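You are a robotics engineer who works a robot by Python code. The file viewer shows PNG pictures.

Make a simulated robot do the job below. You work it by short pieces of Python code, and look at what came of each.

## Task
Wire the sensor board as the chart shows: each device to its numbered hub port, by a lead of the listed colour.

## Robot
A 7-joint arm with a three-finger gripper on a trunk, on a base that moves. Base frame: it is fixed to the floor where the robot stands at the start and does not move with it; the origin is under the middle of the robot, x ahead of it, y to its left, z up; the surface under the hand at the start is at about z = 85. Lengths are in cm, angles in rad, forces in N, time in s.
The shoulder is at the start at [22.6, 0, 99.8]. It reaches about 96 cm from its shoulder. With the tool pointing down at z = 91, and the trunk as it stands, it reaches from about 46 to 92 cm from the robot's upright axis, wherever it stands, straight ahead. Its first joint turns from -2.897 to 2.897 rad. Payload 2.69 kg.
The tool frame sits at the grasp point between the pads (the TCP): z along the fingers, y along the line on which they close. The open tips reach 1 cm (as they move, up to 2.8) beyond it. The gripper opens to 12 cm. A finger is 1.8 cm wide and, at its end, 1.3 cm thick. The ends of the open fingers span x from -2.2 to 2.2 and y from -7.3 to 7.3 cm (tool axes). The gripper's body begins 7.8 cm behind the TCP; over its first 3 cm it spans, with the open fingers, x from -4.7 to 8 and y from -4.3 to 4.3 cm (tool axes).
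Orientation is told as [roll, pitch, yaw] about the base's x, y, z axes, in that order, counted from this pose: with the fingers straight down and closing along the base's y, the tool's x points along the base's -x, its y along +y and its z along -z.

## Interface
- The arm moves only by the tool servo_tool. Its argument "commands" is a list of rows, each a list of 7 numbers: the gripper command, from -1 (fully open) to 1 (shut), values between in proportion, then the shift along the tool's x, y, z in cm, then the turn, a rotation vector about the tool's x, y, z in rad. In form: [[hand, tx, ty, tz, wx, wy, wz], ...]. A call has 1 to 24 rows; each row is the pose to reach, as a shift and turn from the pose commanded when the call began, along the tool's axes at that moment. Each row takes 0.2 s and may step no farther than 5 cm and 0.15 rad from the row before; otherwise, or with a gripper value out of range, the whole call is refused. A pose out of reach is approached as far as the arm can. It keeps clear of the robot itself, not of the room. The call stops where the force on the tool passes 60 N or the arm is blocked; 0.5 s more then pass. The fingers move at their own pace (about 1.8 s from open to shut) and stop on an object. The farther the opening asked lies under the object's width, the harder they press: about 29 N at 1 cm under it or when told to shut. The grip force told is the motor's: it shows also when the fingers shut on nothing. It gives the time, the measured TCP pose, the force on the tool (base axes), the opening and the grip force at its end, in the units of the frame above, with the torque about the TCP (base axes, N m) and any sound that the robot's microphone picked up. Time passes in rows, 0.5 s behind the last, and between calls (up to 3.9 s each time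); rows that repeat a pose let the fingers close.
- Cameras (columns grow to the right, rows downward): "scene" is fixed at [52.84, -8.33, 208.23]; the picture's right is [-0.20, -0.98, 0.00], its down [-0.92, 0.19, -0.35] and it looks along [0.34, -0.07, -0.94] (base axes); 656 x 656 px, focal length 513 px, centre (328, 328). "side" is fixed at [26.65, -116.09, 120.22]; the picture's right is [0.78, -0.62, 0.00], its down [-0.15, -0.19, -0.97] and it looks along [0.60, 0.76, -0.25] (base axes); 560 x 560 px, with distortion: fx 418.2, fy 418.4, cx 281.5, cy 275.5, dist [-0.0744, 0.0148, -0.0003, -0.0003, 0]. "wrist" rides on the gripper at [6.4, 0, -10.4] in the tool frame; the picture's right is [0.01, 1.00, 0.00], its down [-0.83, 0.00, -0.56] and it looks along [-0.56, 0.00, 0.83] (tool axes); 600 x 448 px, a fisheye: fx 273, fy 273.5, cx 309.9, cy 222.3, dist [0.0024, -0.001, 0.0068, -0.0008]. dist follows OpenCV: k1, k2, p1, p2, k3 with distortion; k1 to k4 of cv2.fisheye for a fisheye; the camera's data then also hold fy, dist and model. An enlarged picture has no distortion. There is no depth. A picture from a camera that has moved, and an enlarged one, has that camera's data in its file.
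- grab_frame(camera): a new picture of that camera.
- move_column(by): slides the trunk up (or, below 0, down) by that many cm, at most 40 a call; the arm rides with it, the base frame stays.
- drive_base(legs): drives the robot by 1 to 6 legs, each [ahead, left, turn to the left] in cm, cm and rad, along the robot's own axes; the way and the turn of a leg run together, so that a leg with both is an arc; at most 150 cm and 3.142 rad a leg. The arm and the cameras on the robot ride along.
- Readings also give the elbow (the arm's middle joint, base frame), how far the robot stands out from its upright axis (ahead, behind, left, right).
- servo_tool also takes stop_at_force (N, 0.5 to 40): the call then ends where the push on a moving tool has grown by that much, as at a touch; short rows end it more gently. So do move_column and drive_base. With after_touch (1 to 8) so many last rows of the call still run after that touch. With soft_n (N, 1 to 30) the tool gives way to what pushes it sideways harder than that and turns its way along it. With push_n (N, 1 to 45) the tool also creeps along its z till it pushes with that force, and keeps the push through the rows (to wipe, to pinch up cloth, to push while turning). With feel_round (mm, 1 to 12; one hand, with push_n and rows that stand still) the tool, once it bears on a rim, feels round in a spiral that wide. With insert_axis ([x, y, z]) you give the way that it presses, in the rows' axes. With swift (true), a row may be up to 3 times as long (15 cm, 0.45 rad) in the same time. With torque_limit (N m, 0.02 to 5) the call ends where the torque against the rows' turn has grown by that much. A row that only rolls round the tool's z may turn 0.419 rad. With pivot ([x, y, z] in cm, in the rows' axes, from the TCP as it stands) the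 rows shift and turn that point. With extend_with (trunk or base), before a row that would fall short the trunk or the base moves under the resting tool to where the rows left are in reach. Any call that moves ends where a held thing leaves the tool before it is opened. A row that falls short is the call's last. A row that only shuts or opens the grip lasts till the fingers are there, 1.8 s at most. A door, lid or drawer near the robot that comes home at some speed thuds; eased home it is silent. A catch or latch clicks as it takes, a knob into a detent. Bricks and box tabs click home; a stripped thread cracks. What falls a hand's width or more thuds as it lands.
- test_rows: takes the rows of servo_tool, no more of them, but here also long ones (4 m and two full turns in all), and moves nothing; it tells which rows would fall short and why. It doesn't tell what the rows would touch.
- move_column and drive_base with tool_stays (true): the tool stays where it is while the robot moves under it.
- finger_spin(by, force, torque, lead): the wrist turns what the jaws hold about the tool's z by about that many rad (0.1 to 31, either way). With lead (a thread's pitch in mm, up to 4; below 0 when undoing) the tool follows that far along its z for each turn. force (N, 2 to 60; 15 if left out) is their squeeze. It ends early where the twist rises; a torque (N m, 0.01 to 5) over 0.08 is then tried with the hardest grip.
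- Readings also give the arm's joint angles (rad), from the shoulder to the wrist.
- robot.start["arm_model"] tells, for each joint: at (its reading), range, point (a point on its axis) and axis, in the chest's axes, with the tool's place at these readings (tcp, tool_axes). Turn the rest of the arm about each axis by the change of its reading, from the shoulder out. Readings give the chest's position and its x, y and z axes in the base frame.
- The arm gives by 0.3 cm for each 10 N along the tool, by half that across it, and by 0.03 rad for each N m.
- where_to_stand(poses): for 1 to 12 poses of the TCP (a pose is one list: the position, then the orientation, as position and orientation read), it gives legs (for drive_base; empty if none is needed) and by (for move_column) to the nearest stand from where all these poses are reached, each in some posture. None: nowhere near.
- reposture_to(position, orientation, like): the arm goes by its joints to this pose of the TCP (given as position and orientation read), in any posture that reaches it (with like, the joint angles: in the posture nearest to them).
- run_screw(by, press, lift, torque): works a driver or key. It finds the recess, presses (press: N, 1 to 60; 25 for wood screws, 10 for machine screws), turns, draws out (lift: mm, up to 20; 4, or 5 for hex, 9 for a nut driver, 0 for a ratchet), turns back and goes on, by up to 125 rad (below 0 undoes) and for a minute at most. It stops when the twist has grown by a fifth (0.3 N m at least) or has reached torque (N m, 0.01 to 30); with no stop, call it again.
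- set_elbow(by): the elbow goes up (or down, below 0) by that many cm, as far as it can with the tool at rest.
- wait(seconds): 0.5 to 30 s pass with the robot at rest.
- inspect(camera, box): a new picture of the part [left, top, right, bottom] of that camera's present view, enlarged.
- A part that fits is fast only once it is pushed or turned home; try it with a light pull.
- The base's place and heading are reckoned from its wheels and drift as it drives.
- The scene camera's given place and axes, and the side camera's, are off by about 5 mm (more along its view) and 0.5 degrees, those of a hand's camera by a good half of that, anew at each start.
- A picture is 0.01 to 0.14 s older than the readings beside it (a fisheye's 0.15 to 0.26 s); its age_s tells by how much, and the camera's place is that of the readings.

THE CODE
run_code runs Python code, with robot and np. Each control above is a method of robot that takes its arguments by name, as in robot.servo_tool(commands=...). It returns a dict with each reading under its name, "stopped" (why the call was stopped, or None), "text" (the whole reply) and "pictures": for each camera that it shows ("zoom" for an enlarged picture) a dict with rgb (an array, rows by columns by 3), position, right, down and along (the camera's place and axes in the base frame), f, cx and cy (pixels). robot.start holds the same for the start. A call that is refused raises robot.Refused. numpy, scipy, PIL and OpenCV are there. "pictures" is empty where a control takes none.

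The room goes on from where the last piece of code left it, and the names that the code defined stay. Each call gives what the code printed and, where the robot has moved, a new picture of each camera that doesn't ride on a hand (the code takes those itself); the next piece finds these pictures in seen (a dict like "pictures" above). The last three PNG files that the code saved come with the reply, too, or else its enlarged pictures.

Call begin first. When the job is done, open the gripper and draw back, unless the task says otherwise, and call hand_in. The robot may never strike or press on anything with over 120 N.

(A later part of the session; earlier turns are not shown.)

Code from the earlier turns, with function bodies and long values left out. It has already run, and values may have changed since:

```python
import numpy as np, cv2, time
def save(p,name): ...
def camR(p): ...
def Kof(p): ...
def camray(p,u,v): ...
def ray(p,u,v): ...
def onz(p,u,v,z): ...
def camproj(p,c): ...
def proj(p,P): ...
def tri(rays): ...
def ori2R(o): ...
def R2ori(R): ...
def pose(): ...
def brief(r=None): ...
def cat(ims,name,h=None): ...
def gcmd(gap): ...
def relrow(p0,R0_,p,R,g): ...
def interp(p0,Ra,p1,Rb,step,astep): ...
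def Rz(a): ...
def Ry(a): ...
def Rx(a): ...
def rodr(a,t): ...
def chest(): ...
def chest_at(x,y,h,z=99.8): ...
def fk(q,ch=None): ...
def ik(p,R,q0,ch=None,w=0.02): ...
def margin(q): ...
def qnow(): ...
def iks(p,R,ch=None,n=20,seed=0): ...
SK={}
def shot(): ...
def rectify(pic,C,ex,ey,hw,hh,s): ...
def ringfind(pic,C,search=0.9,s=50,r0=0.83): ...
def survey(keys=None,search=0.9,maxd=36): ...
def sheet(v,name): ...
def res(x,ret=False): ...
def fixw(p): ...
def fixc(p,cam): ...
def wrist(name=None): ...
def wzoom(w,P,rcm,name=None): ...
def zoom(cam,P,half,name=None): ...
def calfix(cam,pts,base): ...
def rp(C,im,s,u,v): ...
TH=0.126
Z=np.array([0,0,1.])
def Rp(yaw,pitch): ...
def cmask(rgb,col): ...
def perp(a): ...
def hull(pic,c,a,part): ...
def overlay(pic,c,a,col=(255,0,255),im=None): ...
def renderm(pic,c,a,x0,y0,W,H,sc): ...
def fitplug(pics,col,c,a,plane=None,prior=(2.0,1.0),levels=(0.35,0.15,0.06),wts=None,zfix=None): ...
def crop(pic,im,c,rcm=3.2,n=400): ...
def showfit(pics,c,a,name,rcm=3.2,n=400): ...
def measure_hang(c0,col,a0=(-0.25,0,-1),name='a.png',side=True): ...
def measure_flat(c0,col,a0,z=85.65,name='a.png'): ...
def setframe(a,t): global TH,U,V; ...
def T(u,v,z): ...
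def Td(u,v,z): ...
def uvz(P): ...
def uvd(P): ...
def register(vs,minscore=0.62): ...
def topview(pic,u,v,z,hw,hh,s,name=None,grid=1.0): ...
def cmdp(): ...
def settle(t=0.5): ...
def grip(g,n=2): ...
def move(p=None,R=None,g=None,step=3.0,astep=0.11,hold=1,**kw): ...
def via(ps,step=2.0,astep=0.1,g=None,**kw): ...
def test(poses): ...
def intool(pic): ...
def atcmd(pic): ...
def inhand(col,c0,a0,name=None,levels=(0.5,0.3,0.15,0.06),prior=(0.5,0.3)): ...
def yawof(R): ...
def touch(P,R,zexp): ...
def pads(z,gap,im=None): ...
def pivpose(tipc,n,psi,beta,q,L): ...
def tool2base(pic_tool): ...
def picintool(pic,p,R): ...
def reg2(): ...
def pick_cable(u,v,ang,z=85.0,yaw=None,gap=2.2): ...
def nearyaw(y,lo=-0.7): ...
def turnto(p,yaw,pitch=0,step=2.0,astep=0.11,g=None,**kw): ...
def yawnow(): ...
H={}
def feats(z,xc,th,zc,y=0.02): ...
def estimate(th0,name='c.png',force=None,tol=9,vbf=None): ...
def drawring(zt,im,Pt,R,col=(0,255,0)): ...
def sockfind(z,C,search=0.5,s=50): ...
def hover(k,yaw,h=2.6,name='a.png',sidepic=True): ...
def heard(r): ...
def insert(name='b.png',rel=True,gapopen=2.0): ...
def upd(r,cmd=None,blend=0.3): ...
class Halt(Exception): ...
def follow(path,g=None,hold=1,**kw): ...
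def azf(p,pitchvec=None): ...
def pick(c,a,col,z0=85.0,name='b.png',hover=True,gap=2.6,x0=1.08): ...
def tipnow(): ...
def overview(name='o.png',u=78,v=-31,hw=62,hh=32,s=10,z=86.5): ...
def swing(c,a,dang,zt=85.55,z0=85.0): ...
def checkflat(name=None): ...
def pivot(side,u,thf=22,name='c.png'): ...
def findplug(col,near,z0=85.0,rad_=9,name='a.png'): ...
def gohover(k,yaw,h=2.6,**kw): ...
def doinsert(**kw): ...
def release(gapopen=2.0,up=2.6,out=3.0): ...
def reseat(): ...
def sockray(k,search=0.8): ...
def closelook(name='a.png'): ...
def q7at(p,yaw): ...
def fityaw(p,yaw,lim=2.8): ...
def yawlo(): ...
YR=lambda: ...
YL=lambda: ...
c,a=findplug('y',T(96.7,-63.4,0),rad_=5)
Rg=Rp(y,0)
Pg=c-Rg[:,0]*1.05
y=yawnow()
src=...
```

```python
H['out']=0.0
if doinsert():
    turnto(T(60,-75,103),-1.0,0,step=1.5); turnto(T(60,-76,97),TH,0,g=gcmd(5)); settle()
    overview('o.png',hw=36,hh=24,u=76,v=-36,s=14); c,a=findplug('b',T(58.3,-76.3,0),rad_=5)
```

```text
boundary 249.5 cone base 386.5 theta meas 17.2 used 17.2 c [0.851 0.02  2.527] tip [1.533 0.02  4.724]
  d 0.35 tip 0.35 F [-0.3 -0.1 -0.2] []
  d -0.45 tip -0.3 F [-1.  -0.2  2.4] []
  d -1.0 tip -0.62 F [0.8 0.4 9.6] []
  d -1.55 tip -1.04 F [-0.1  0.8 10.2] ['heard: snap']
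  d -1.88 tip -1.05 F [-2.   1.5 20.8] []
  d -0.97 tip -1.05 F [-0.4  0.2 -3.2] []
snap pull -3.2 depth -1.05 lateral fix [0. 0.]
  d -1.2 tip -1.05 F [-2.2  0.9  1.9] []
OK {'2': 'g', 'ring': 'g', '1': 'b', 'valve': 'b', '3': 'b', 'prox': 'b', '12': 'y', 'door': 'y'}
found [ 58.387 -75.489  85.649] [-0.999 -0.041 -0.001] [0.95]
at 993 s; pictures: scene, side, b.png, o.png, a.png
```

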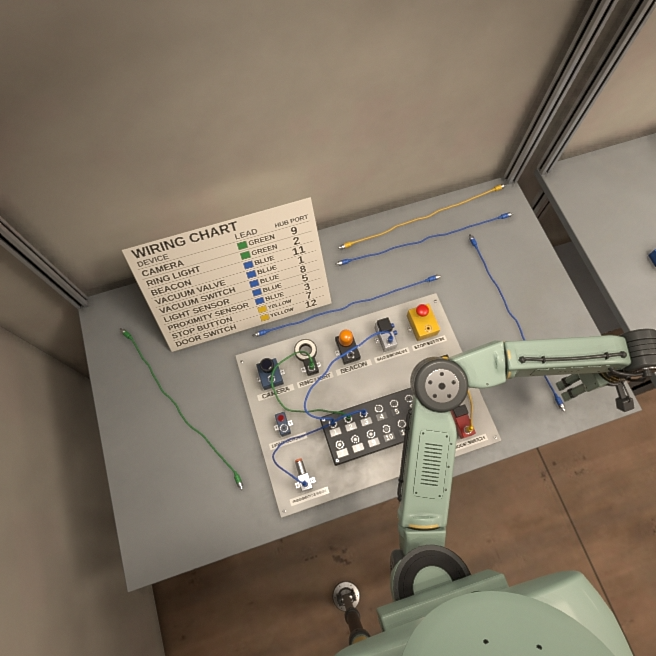

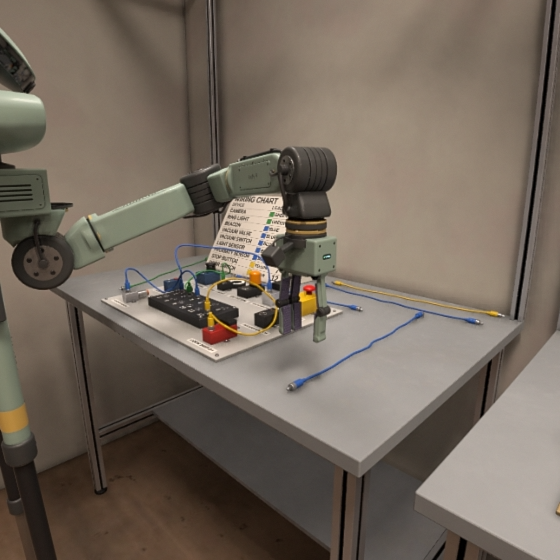

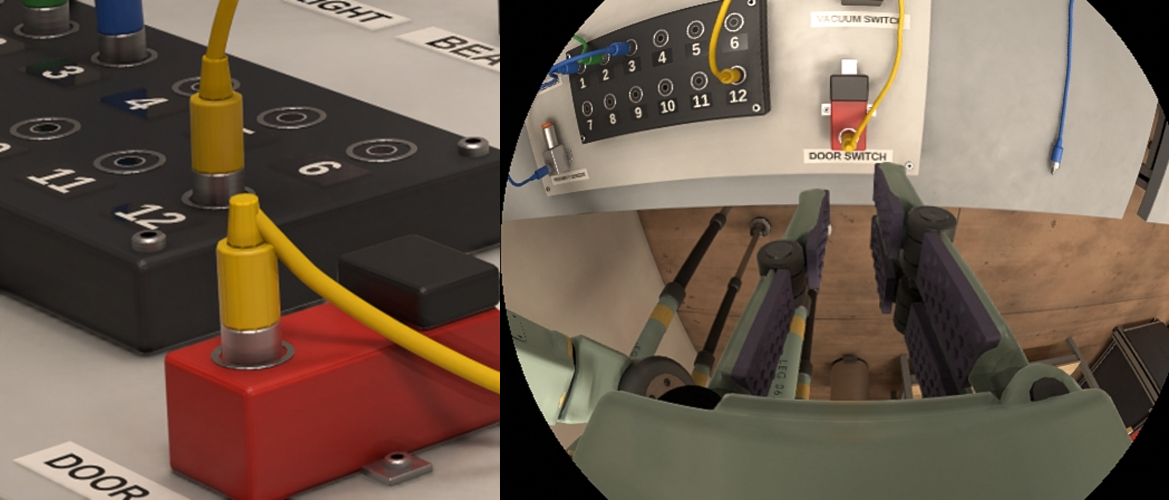

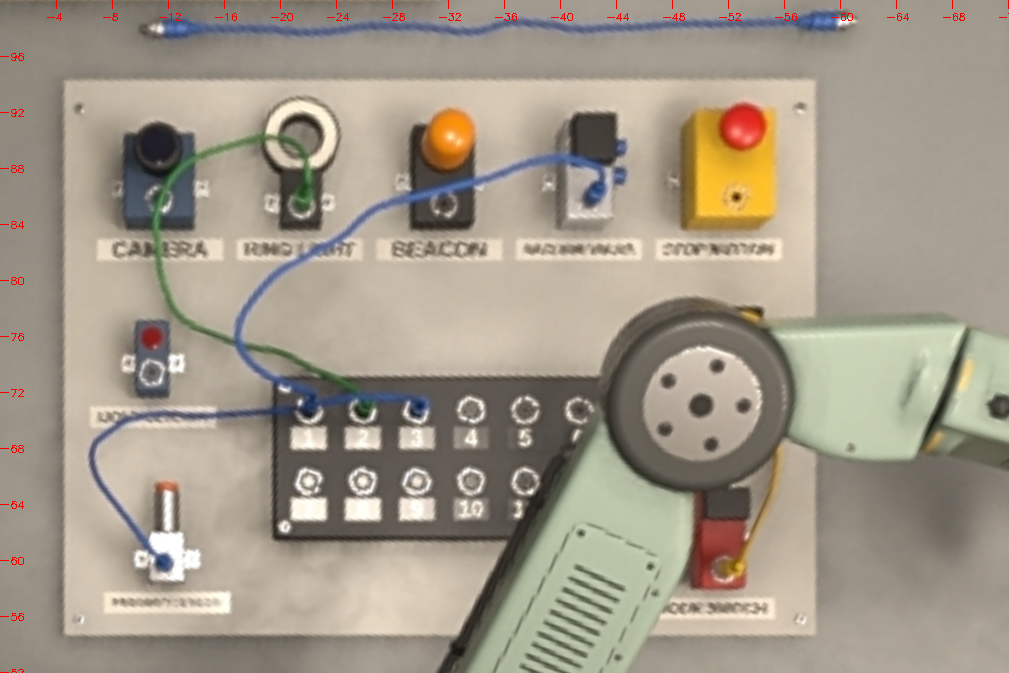

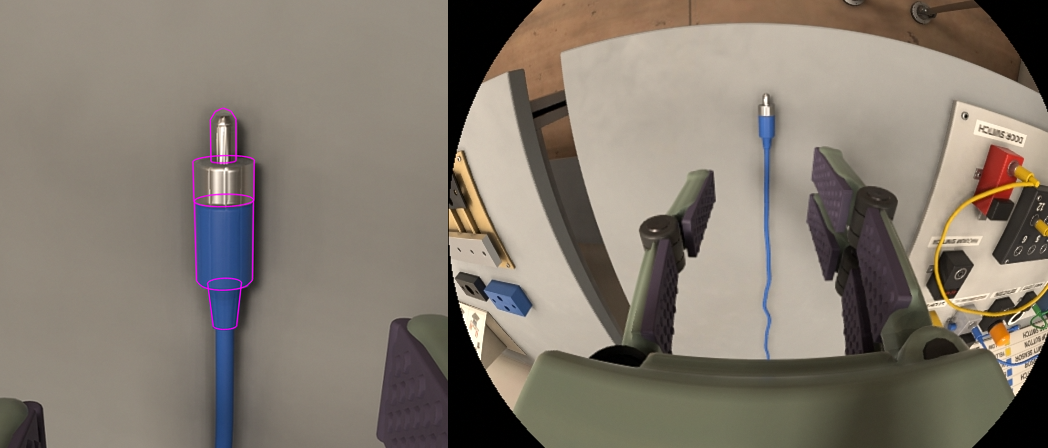

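```python
pick(c,a,'b'); grip(1,2)
turnto(T(56,-74,103),-0.5,step=1.2); turnto(T(62,-66,97),YR(),step=1.2)
z=pivot('R',66,thf=16); print(qnow())
turnto(T(67,-60,105),-0.9,0,step=1.2); turnto(T(69,-37,105),TH,0,step=1.2)
gohover('5',TH)
```

```text
flat [ 58.409 -75.468  85.649] [-0.999 -0.043 -0.003] [0.93]
zq 2.15 gap 1.29 gf 6.8 [-0.12, 0.32, -0.02] yaw off 0.0
in hand [ 1.004 -0.     2.151] [ 1.    -0.028  0.   ] [0.95] gap 1.29
check [0.99  0.008 2.152] [ 0.999 -0.035  0.   ] [0.9] gap 1.32
pivot F [1.2, -5.3, 1.9] [-0.4, -2.6, -1.3]
gap 1.29 16.5
boundary 261.5 cone base 394.5 theta meas 14.2 used 14.2 c [0.809 0.02  2.287] tip [1.373 0.02  4.517]
[-0.363  1.625  1.227  2.101 -1.737 -1.562 -0.222]
boundary 258.5 cone base 396.5 theta meas 16.4 used 16.4 c [0.841 0.02  2.286] tip [1.491 0.02  4.492]
socket 5 offset [ 0.04  -0.005] score 0.9
t 1035.1 p [74.71, -27.48, 95.7] o [0.001, -0.287, 0.132] F [-0.3, 0.8, 0.6] T [0.01, -0.02, -0.01] gap 1.29 gf 16.5 stop None
[-0.97   1.862  1.176  2.375 -1.77  -1.599 -1.491]
at 1035 s; pictures: scene, side, b2.png, c.png, a.png
```

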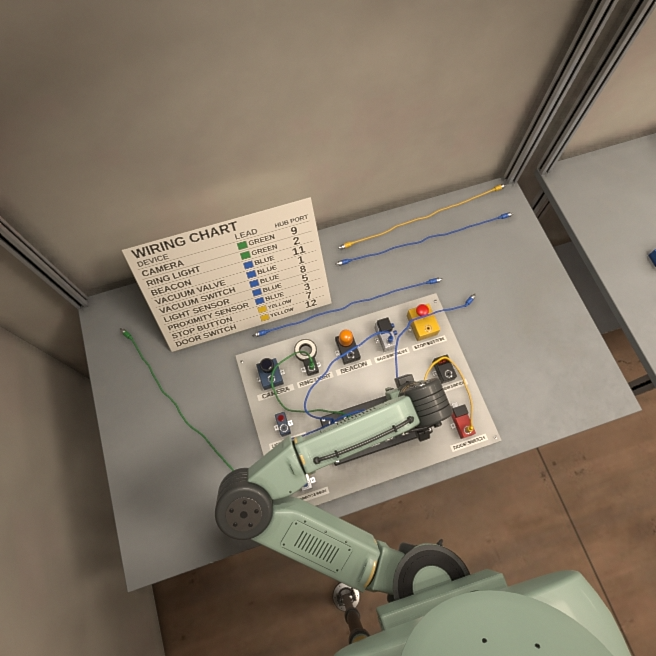

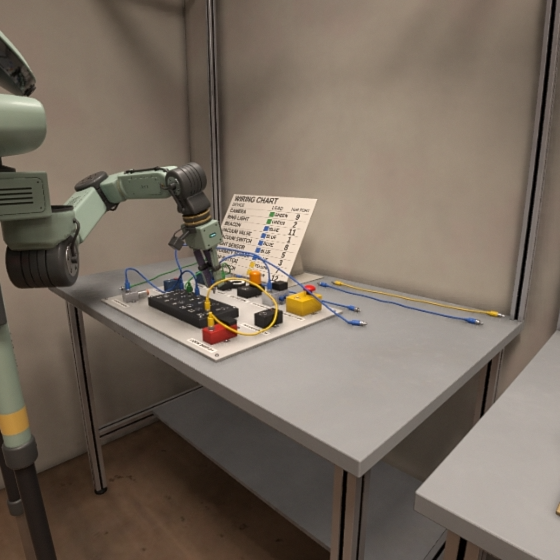

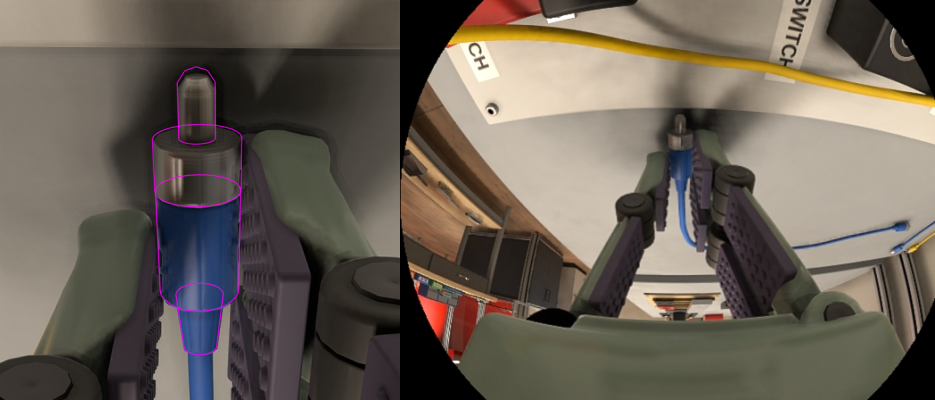

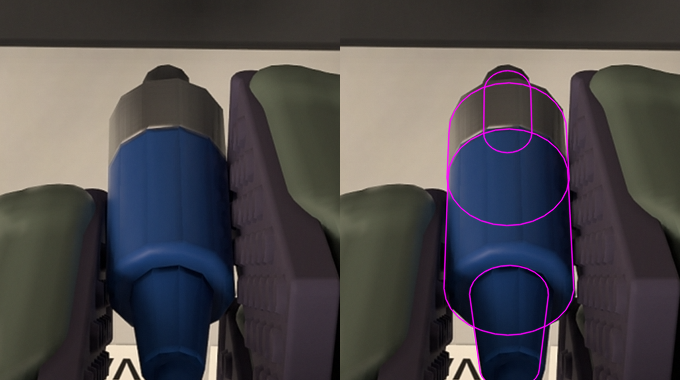

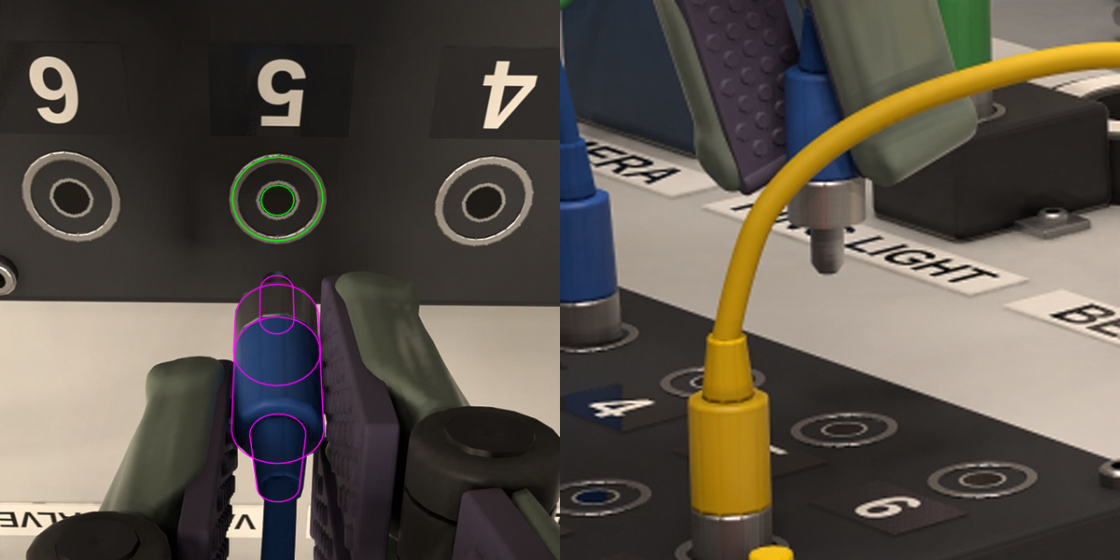

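```python
import inspect as _insp
import os
src={}
order=[f'lib{i}.py' for i in range(1,19)]
import ast
for fn in order:
    s=open(fn).read()
    try:
        t=ast.parse(s)
    except Exception as e:
        print(fn,e); continue
    for n in t.body:
        if isinstance(n,(ast.FunctionDef,ast.ClassDef)):
            src[n.name]=(fn,ast.get_source_segment(s,n))
print({k:(v[0],len(v[1])) for k,v in src.items()})
```

```text
{'save': ('lib1.py', 87), 'camR': ('lib1.py', 109), 'Kof': ('lib1.py', 89), 'camray': ('lib1.py', 524), 'ray': ('lib1.py', 79), 'onz': ('lib1.py', 62), 'camproj': ('lib1.py', 567), 'proj': ('lib1.py', 144), 'tri': ('lib1.py', 217), 'ori2R': ('lib1.py', 59), 'R2ori': ('lib1.py', 60), 'upd': ('lib13.py', 468), 'pose': ('lib2.py', 88), 'brief': ('lib2.py', 195), 'zoom': ('lib6.py', 366), 'wrist': ('lib6.py', 126), 'cat': ('lib2.py', 316), 'gcmd': ('lib3.py', 52), 'relrow': ('lib3.py', 141), 'interp': ('lib3.py', 260), 'follow': ('lib14.py', 201), 'move': ('lib9.py', 208), 'grip': ('lib9.py', 105), 'test': ('lib9.py', 115), 'Rz': ('lib3.py', 51), 'Ry': ('lib3.py', 51), 'Rx': ('lib3.py', 51), 'rodr': ('lib4.py', 125), 'chest': ('lib4.py', 104), 'chest_at': ('lib4.py', 90), 'fk': ('lib4.py', 232), 'ik': ('lib4.py', 293), 'margin': ('lib4.py', 53), 'qnow': ('lib4.py', 52), 'iks': ('lib4.py', 222), 'rectify': ('lib5.py', 359), 'wzoom': ('lib6.py', 365), 'ringfind': ('lib5.py', 883), 'survey': ('lib5.py', 515), 'sheet': ('lib5.py', 345), 'fixw': ('lib6.py', 175), 'fixc': ('lib6.py', 172), 'settle': ('lib9.py', 64), 'cmask': ('lib7.py', 345), 'perp': ('lib7.py', 128), 'hull': ('lib7.py', 227), 'overlay': ('lib7.py', 242), 'renderm': ('lib7.py', 335), 'fitplug': ('lib7.py', 2795), 'crop': ('lib7.py', 226), 'showfit': ('lib7.py', 98), 'setframe': ('lib8.py', 290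), 'T': ('lib8.py', 40), 'Td': ('lib8.py', 33), 'uvz': ('lib8.py', 70), 'uvd': ('lib8.py', 43), 'register': ('lib8.py', 570), 'topview': ('lib8.py', 537), 'cmdp': ('lib9.py', 58), 'via': ('lib9.py', 197), 'intool': ('lib9.py', 125), 'atcmd': ('lib9.py', 242), 'inhand': ('lib9.py', 426), 'yawof': ('lib9.py', 48), 'nearyaw': ('lib10.py', 101), 'turnto': ('lib10.py', 488), 'yawlo': ('lib18.py', 129), 'yawnow': ('lib10.py', 54), 'swing': ('lib10.py', 425), 'pick': ('lib14.py', 1667), 'pivot': ('lib15.py', 1068), 'feats': ('lib12.py', 213), 'estimate': ('lib12.py', 1329), 'drawring': ('lib12.py', 245), 'sockfind': ('lib12.py', 937), 'hover': ('lib12.py', 787), 'heard': ('lib13.py', 71), 'insert': ('lib13.py', 1767), 'release': ('lib17.py', 523), 'Halt': ('lib14.py', 27), 'azf': ('lib14.py', 288), 'q7at': ('lib18.py', 38), 'fityaw': ('lib18.py', 115), 'checkflat': ('lib15.py', 462), 'findplug': ('lib16.py', 1333)}
at 1035 s; pictures: none, as the robot has not moved
```

```python
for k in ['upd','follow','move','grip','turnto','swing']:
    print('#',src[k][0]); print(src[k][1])
H['out']=2.0
doinsert()
```

```text
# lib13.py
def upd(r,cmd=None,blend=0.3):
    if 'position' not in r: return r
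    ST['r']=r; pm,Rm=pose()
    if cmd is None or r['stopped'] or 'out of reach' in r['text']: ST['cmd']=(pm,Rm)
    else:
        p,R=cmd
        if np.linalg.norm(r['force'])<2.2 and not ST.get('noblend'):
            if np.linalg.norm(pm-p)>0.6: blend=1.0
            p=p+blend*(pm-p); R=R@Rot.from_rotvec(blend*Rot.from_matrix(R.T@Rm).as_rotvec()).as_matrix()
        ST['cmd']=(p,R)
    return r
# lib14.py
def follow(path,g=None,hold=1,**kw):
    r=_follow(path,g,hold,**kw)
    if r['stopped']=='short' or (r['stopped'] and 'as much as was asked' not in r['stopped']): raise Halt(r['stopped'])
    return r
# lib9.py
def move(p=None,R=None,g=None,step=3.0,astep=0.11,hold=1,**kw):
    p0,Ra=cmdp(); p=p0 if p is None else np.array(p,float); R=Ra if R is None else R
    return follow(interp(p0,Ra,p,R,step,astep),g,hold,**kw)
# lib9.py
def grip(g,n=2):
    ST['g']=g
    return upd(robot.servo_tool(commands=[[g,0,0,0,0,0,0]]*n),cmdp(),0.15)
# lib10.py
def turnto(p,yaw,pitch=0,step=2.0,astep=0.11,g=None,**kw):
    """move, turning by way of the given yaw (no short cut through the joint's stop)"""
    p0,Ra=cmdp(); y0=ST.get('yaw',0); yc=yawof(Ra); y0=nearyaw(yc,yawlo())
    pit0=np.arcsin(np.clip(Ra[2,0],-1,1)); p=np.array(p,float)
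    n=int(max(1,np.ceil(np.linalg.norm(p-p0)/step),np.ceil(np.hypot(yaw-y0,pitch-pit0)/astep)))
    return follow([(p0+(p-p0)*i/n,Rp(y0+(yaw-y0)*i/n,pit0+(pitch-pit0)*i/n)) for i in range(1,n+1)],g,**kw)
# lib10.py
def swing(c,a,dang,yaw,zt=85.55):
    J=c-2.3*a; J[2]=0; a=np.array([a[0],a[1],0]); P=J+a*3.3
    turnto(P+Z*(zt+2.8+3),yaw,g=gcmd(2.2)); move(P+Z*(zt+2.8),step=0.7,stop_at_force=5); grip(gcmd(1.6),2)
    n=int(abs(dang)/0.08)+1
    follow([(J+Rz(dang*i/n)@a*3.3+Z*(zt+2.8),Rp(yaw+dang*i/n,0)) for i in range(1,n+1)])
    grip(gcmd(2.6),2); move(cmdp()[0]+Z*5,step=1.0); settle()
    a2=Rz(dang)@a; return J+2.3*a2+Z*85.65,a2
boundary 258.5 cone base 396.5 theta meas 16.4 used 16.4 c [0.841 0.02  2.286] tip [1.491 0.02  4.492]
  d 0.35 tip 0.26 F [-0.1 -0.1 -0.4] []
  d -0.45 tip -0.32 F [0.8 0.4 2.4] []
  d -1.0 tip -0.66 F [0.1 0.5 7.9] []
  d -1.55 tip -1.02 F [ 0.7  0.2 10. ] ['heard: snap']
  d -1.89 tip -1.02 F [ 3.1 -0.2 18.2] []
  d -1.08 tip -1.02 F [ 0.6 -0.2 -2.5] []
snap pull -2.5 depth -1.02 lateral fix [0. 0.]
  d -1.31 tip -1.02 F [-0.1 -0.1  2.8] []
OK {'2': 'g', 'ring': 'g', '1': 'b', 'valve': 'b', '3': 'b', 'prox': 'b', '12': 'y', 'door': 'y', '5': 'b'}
at 1055 s; pictures: scene, side, b.png
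```

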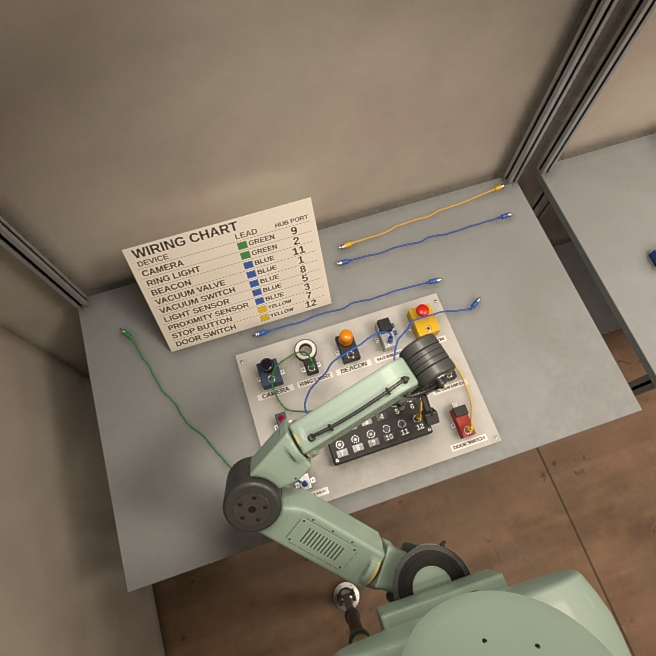

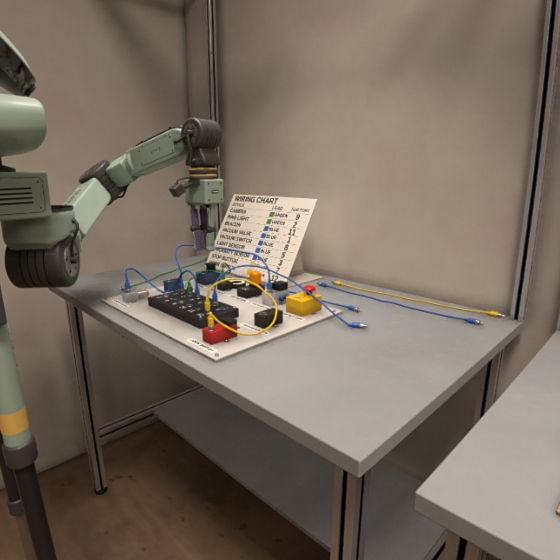

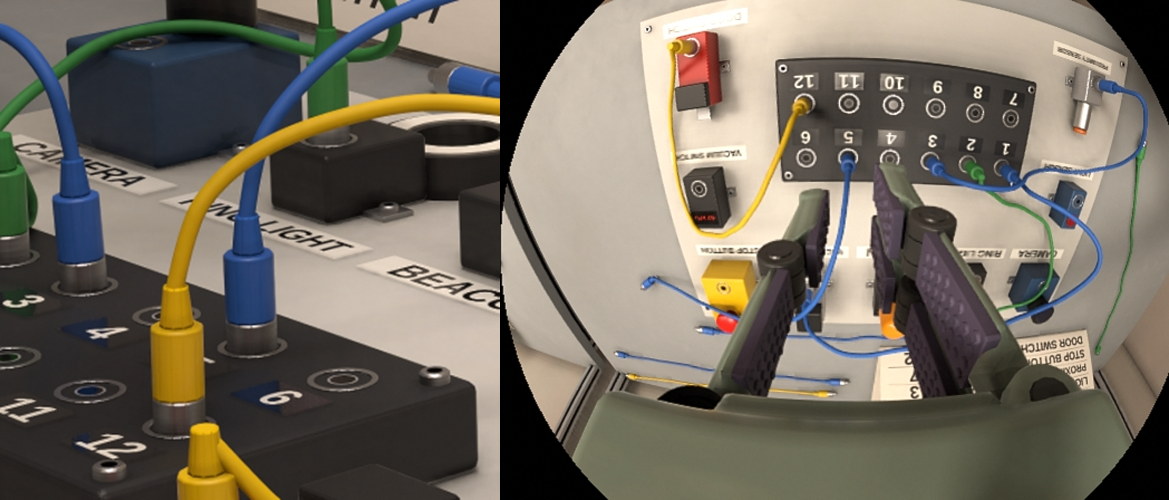

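```python
brief(); print(uvz(cmdp()[0]), qnow())
im=overview('o.png')
z=zoom('scene',T(89,-66,86),40)
P=onz(z,(z['rgb'].shape[1]/2,z['rgb'].shape[0]/2),85.65) if False else None
im2=topview(z,89,-63,85.65,11,9,30)
cat([im,im2],'a.png',600)
```

```text
t 1054.6 p [72.7, -27.62, 104.81] o [0.0, 0.0, 0.132] F [0.0, -0.8, 0.4] T [-0.01, 0.02, -0.03] gap 1.94 gf 0.2 stop None
[ 68.715 -37.166 104.832] [-0.906  1.932  1.037  2.077 -2.162 -1.815 -1.372]
at 1055 s; pictures: o.png, a.png
```

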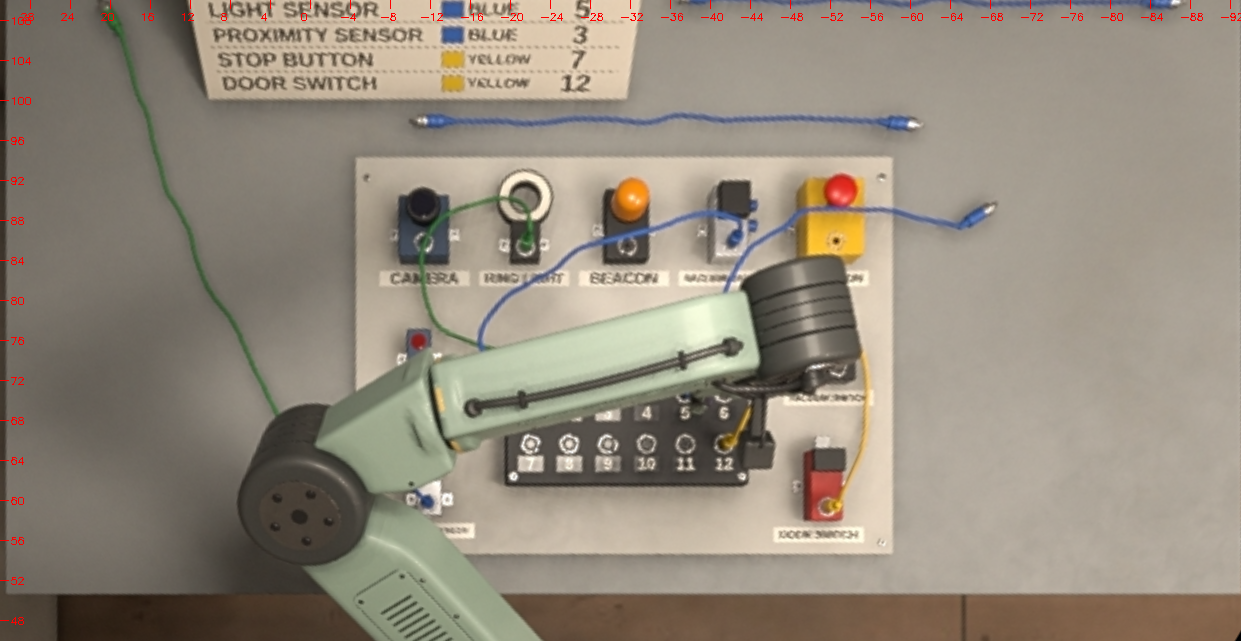

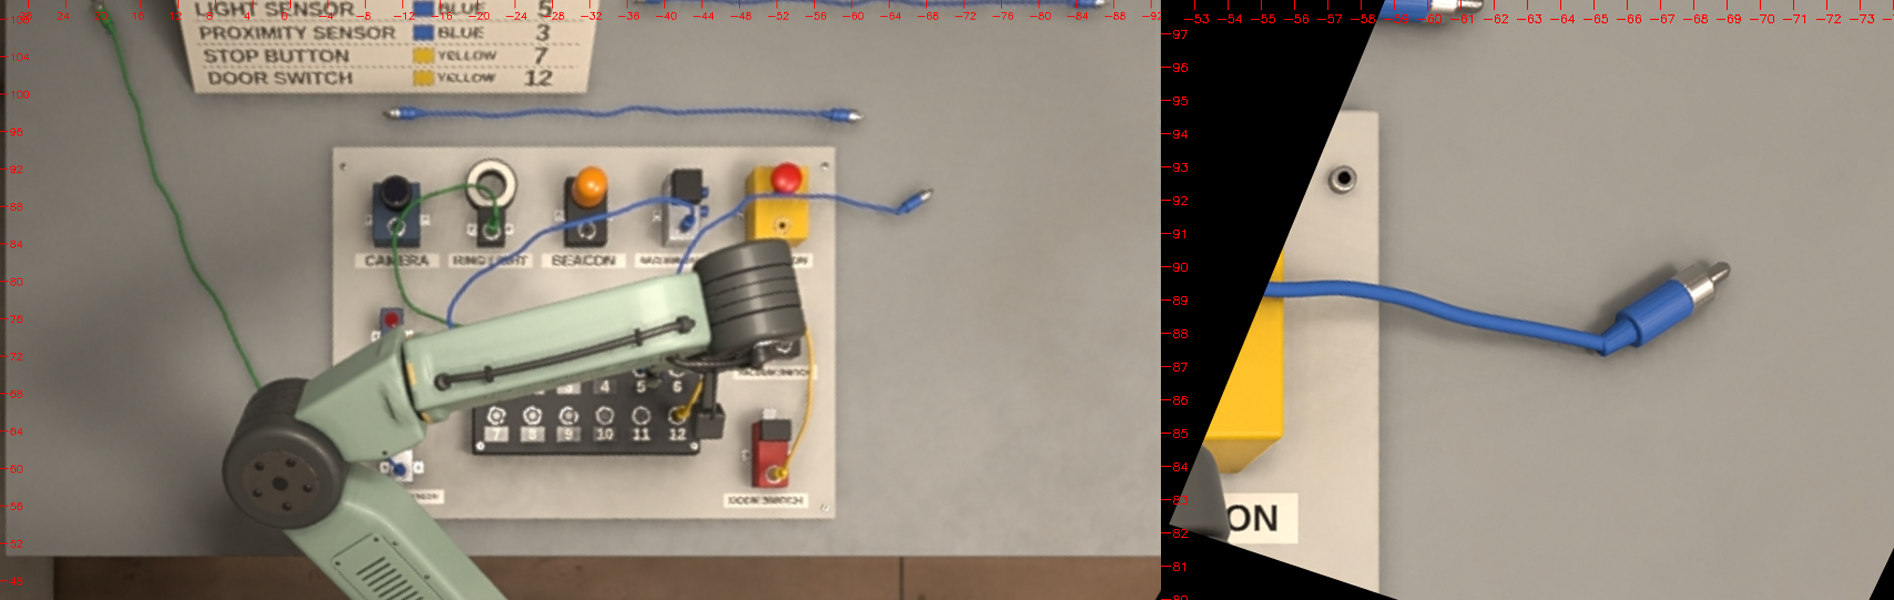

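```python
y,y0=fityaw(T(88.8,-67.2,88),TH+2.155); print(y,y0,q7at(T(88.8,-67.2,88),y))
turnto(T(76,-62,106),TH-1.5,g=gcmd(5.5),step=2.5)
turnto(T(86,-66,97),y,step=2.0); settle(); print(qnow())
c,a=findplug('b',T(88.8,-67.2,85.65),rad_=6)
zoom('side',SK['stop']+Z*1,40,'z.png')
```

```text
-3.783419767240257 -3.9978475463680923 2.8
[ 0.091  1.754  1.368  1.063 -1.637 -1.838  2.705]
found [ 88.615 -67.115  85.65 ] [ 0.499 -0.866 -0.002] [0.88]
at 1064 s; pictures: scene, side, a.png, z.png
```

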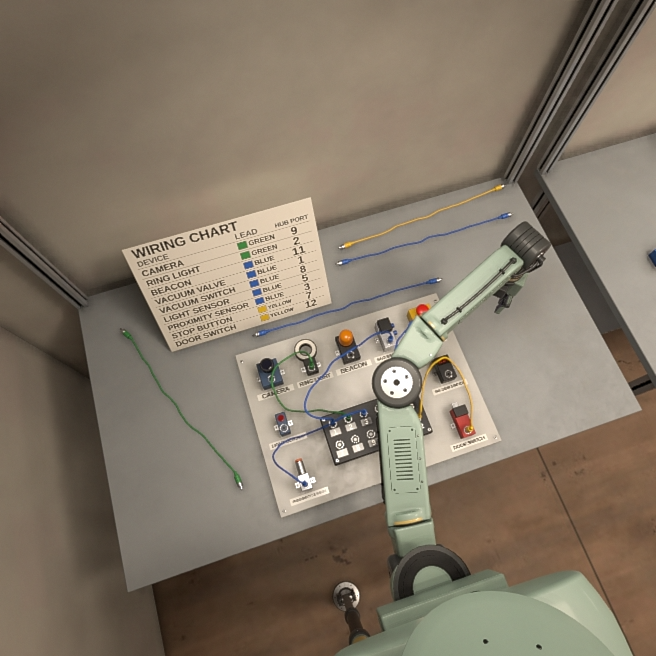

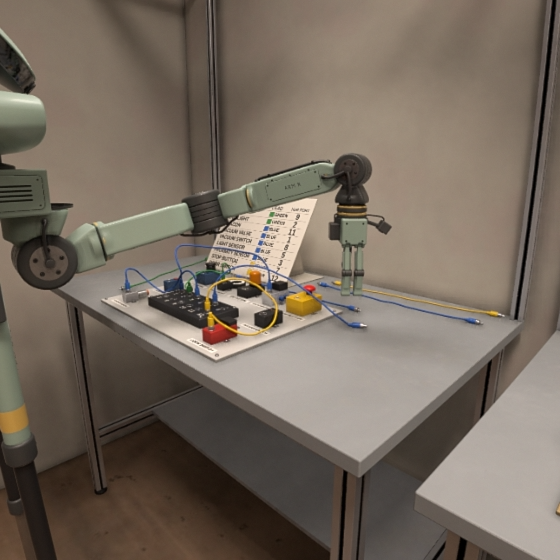

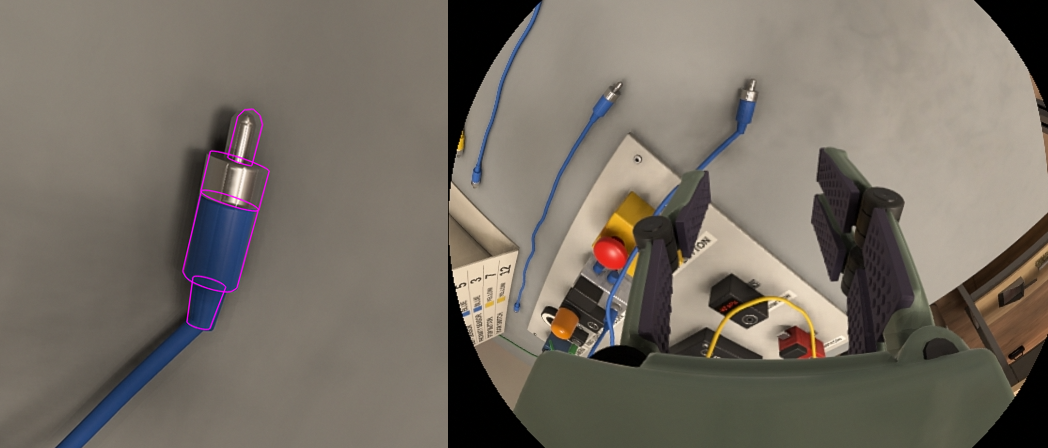

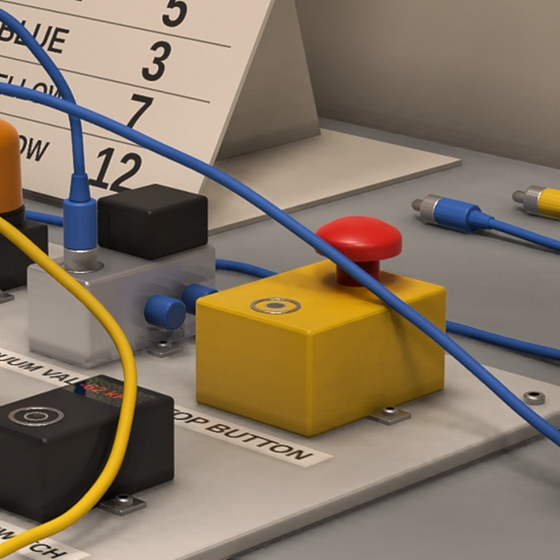

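```python
pick(c,a,'b'); grip(1,2)
y=yawnow(); print(y,uvz(cmdp()[0]))
turnto(T(80,-68,93),y+0.3,step=1.2)
turnto(T(72,-67,100),y+1.2,step=1.2)
turnto(T(66,-65,97),YR(),step=1.2); settle(); brief(); print(qnow())
checkflat('c.png')
```

```text
flat [ 88.639 -67.025  85.649] [ 0.499 -0.866 -0.002] [0.88]
zq 2.28 gap 1.29 gf 7.3 [-0.24, -0.23, 0.19] yaw off 0.26
in hand [1.218 0.038 2.276] [1.    0.025 0.   ] [0.83] gap 1.29
-3.803450443921215 [ 87.946 -66.287  90.393]
t 1079.6 p [73.76, -55.48, 97.08] o [0.0, 0.0, -1.44] F [-0.5, 0.3, -0.1] T [0.0, -0.02, -0.04] gap 1.29 gf 26.8 stop None
[-0.075  1.944  1.408  1.749 -1.969 -1.655 -0.176]
check [1.217 0.02  2.276] [1.    0.009 0.   ] [0.85] gap 1.29
at 1080 s; pictures: scene, side, b.png, c.png
```

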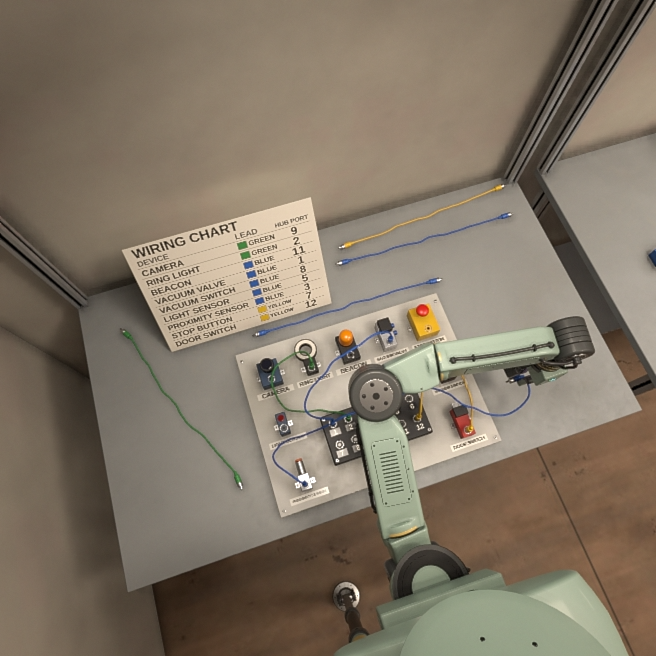

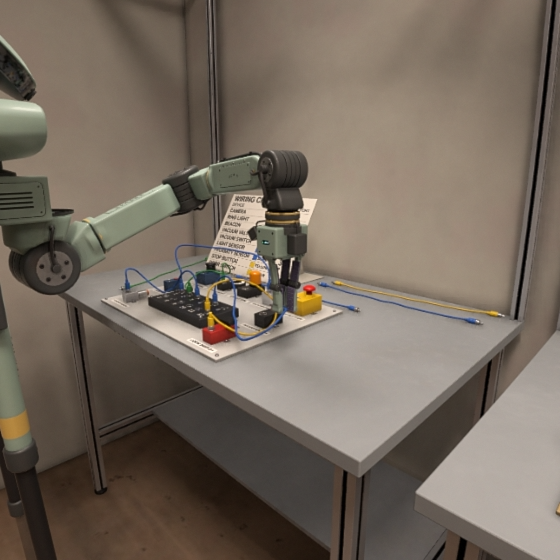

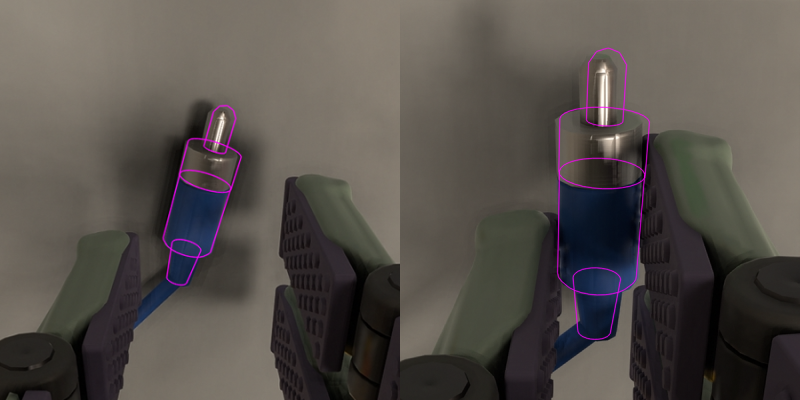

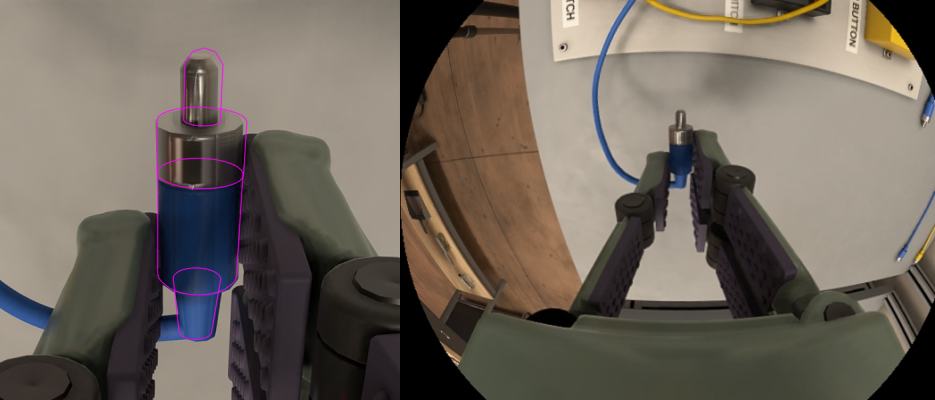

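```python
pivot('R',66,thf=18); brief()
zoom('side',T(68,-52,92),70,'z.png')
```

```text
check [1.214 0.022 2.276] [1.    0.006 0.   ] [0.81] gap 1.29
pivot F [1.4, -5.3, 0.9] [0.8, -1.0, -0.1]
gap 1.29 16.4
boundary 248.5 cone base 380.5 theta meas 15.5 used 15.5 c [0.826 0.02  2.627] tip [1.441 0.02  4.843]
t 1094.3 p [72.93, -50.06, 94.38] o [-0.005, -0.312, -1.438] F [0.1, -0.4, -0.3] T [-0.01, 0.01, 0.03] gap 1.29 gf 16.4 stop None
at 1094 s; pictures: scene, side, b2.png, c.png, z.png
```

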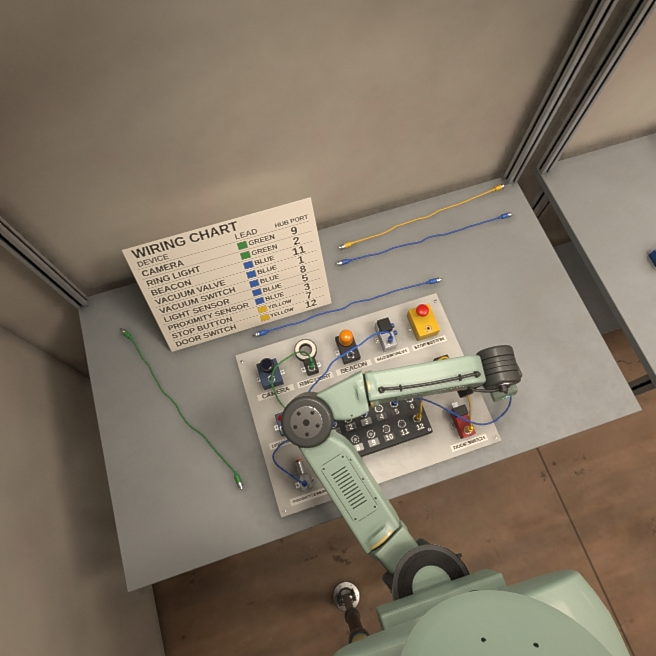

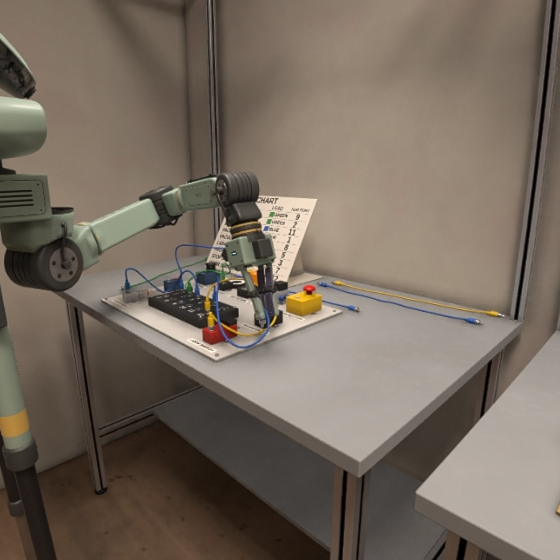

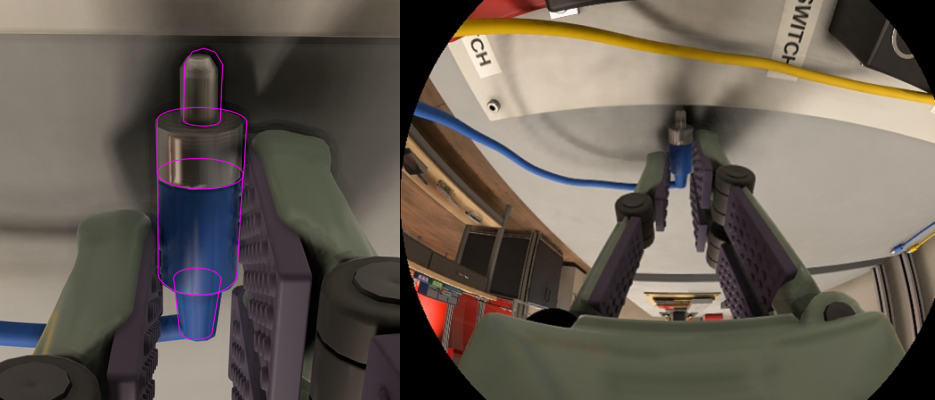

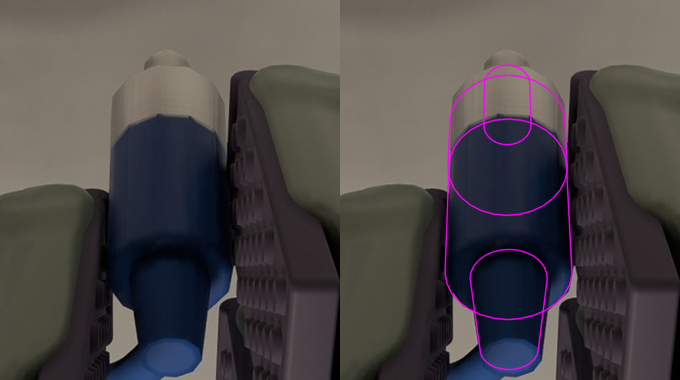

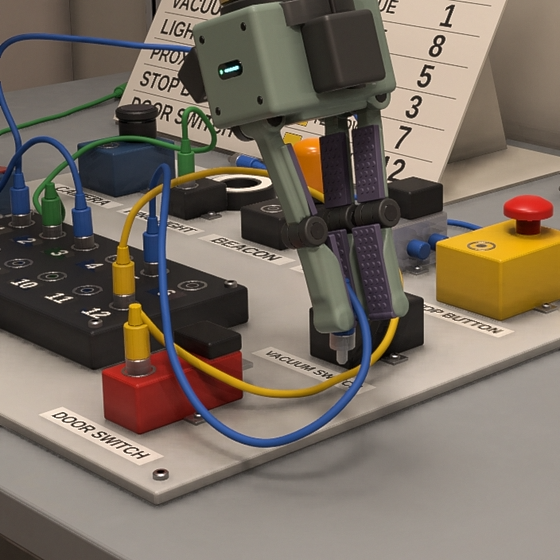

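```python
print([ (j.get('at'),j['range']) for j in robot.start['arm_model']['joints']] if 'joints' in robot.start['arm_model'] else robot.start['arm_model'])
path=[(T(67,-61,104),Rp(YR(),0)),(T(72,-56,113),Rp(YR(),0)),(T(76,-40,118),Rp(YR()+0.5,0)),(T(77,-24,116),Rp(YR()+1.0,0)),(T(74,-12,106),Rp(TH,0))]
print(test(path)['text'])
for yaw in (TH,TH-0.8,YR()):
    Ri=Rp(yaw,-H['th']); print(test(path+[(SK['light']+Z*5-Ri@H['tip'],Ri),(SK['light']-Z*2-Ri@H['tip'],Ri)])['text'])
```

```text
{'at': [-0.95609, 2.1026, 0.9067, 1.76156, 0.8491, 2.00992, 1.982], 'range': [[-2.86234, 2.86234], [-1.15192, 2.16421], [-2.56563, 2.56563], [0.03491, 2.56563], [-2.86234, 2.86234], [-2.00713, 2.00713], [-3.00197, 3.00197]], 'point': [[10.0, 0.0, 10.0], [10.0, 0.0, 0.0], [15.37, 7.6, 5.48], [29.53, 22.84, 20.13], [35.71, 15.25, 27.14], [44.54, -5.08, 37.56], [44.55, -5.07, 30.56]], 'axis': [[0.0, 0.0, -1.0], [0.8169, -0.5768, 0.0], [0.4971, 0.7041, 0.5071], [0.7338, -0.0292, -0.6787], [0.3605, -0.8301, 0.4255], [0.9171, 0.3987, 0.001], [0.001, 0.0001, -1.0]], 'slides': [False, False, False, False, False, False, False], 'tcp': [44.56, -5.07, 14.02], 'tool_axes': [[-1.0, 0.001, -0.001], [0.001, 1.0, 0.0001], [0.001, 0.0001, -1.0]]}
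every row is in reach
every row is in reach
every row is in reach
every row is in reach
at 1094 s; pictures: scene, side
```

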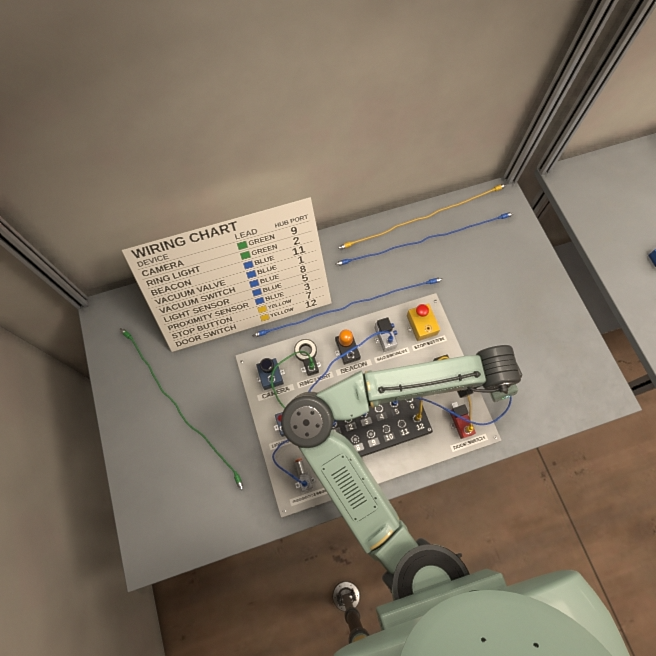

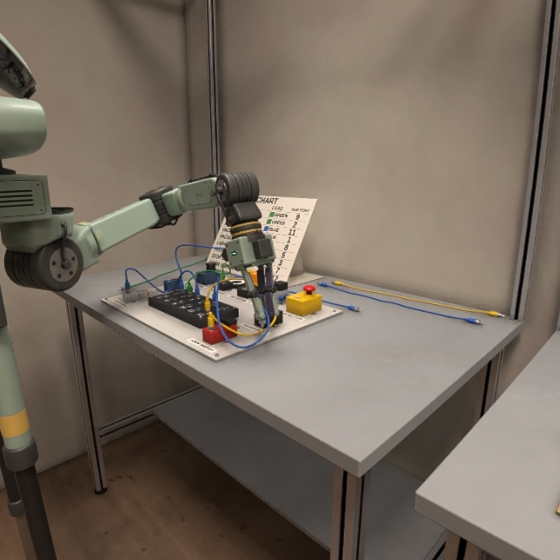

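```python
turnto(T(67,-61,104),YR(),0,step=1.2)
turnto(T(72,-56,113),YR(),0,step=1.5)
turnto(T(77,-40,118),YR()+0.5,0,step=1.5); settle()
a1=zoom('side',T(72,-36,102),75)
turnto(T(78,-22,116),YR()+1.0,0,step=1.5); settle(); brief(); print(qnow())
a2=zoom('side',T(72,-28,102),75)
cat([a1,a2,wrist()],'a.png',560)
```

```text
t 1105.9 p [80.0, -11.39, 116.05] o [0.007, 0.005, -0.441] F [0.5, 0.3, -0.1] T [-0.01, 0.02, -0.03] gap 1.29 gf 17.0 stop None
[-1.091  2.108  1.07   1.548 -2.152 -2.014 -0.182]
at 1106 s; pictures: scene, side, a.png
```

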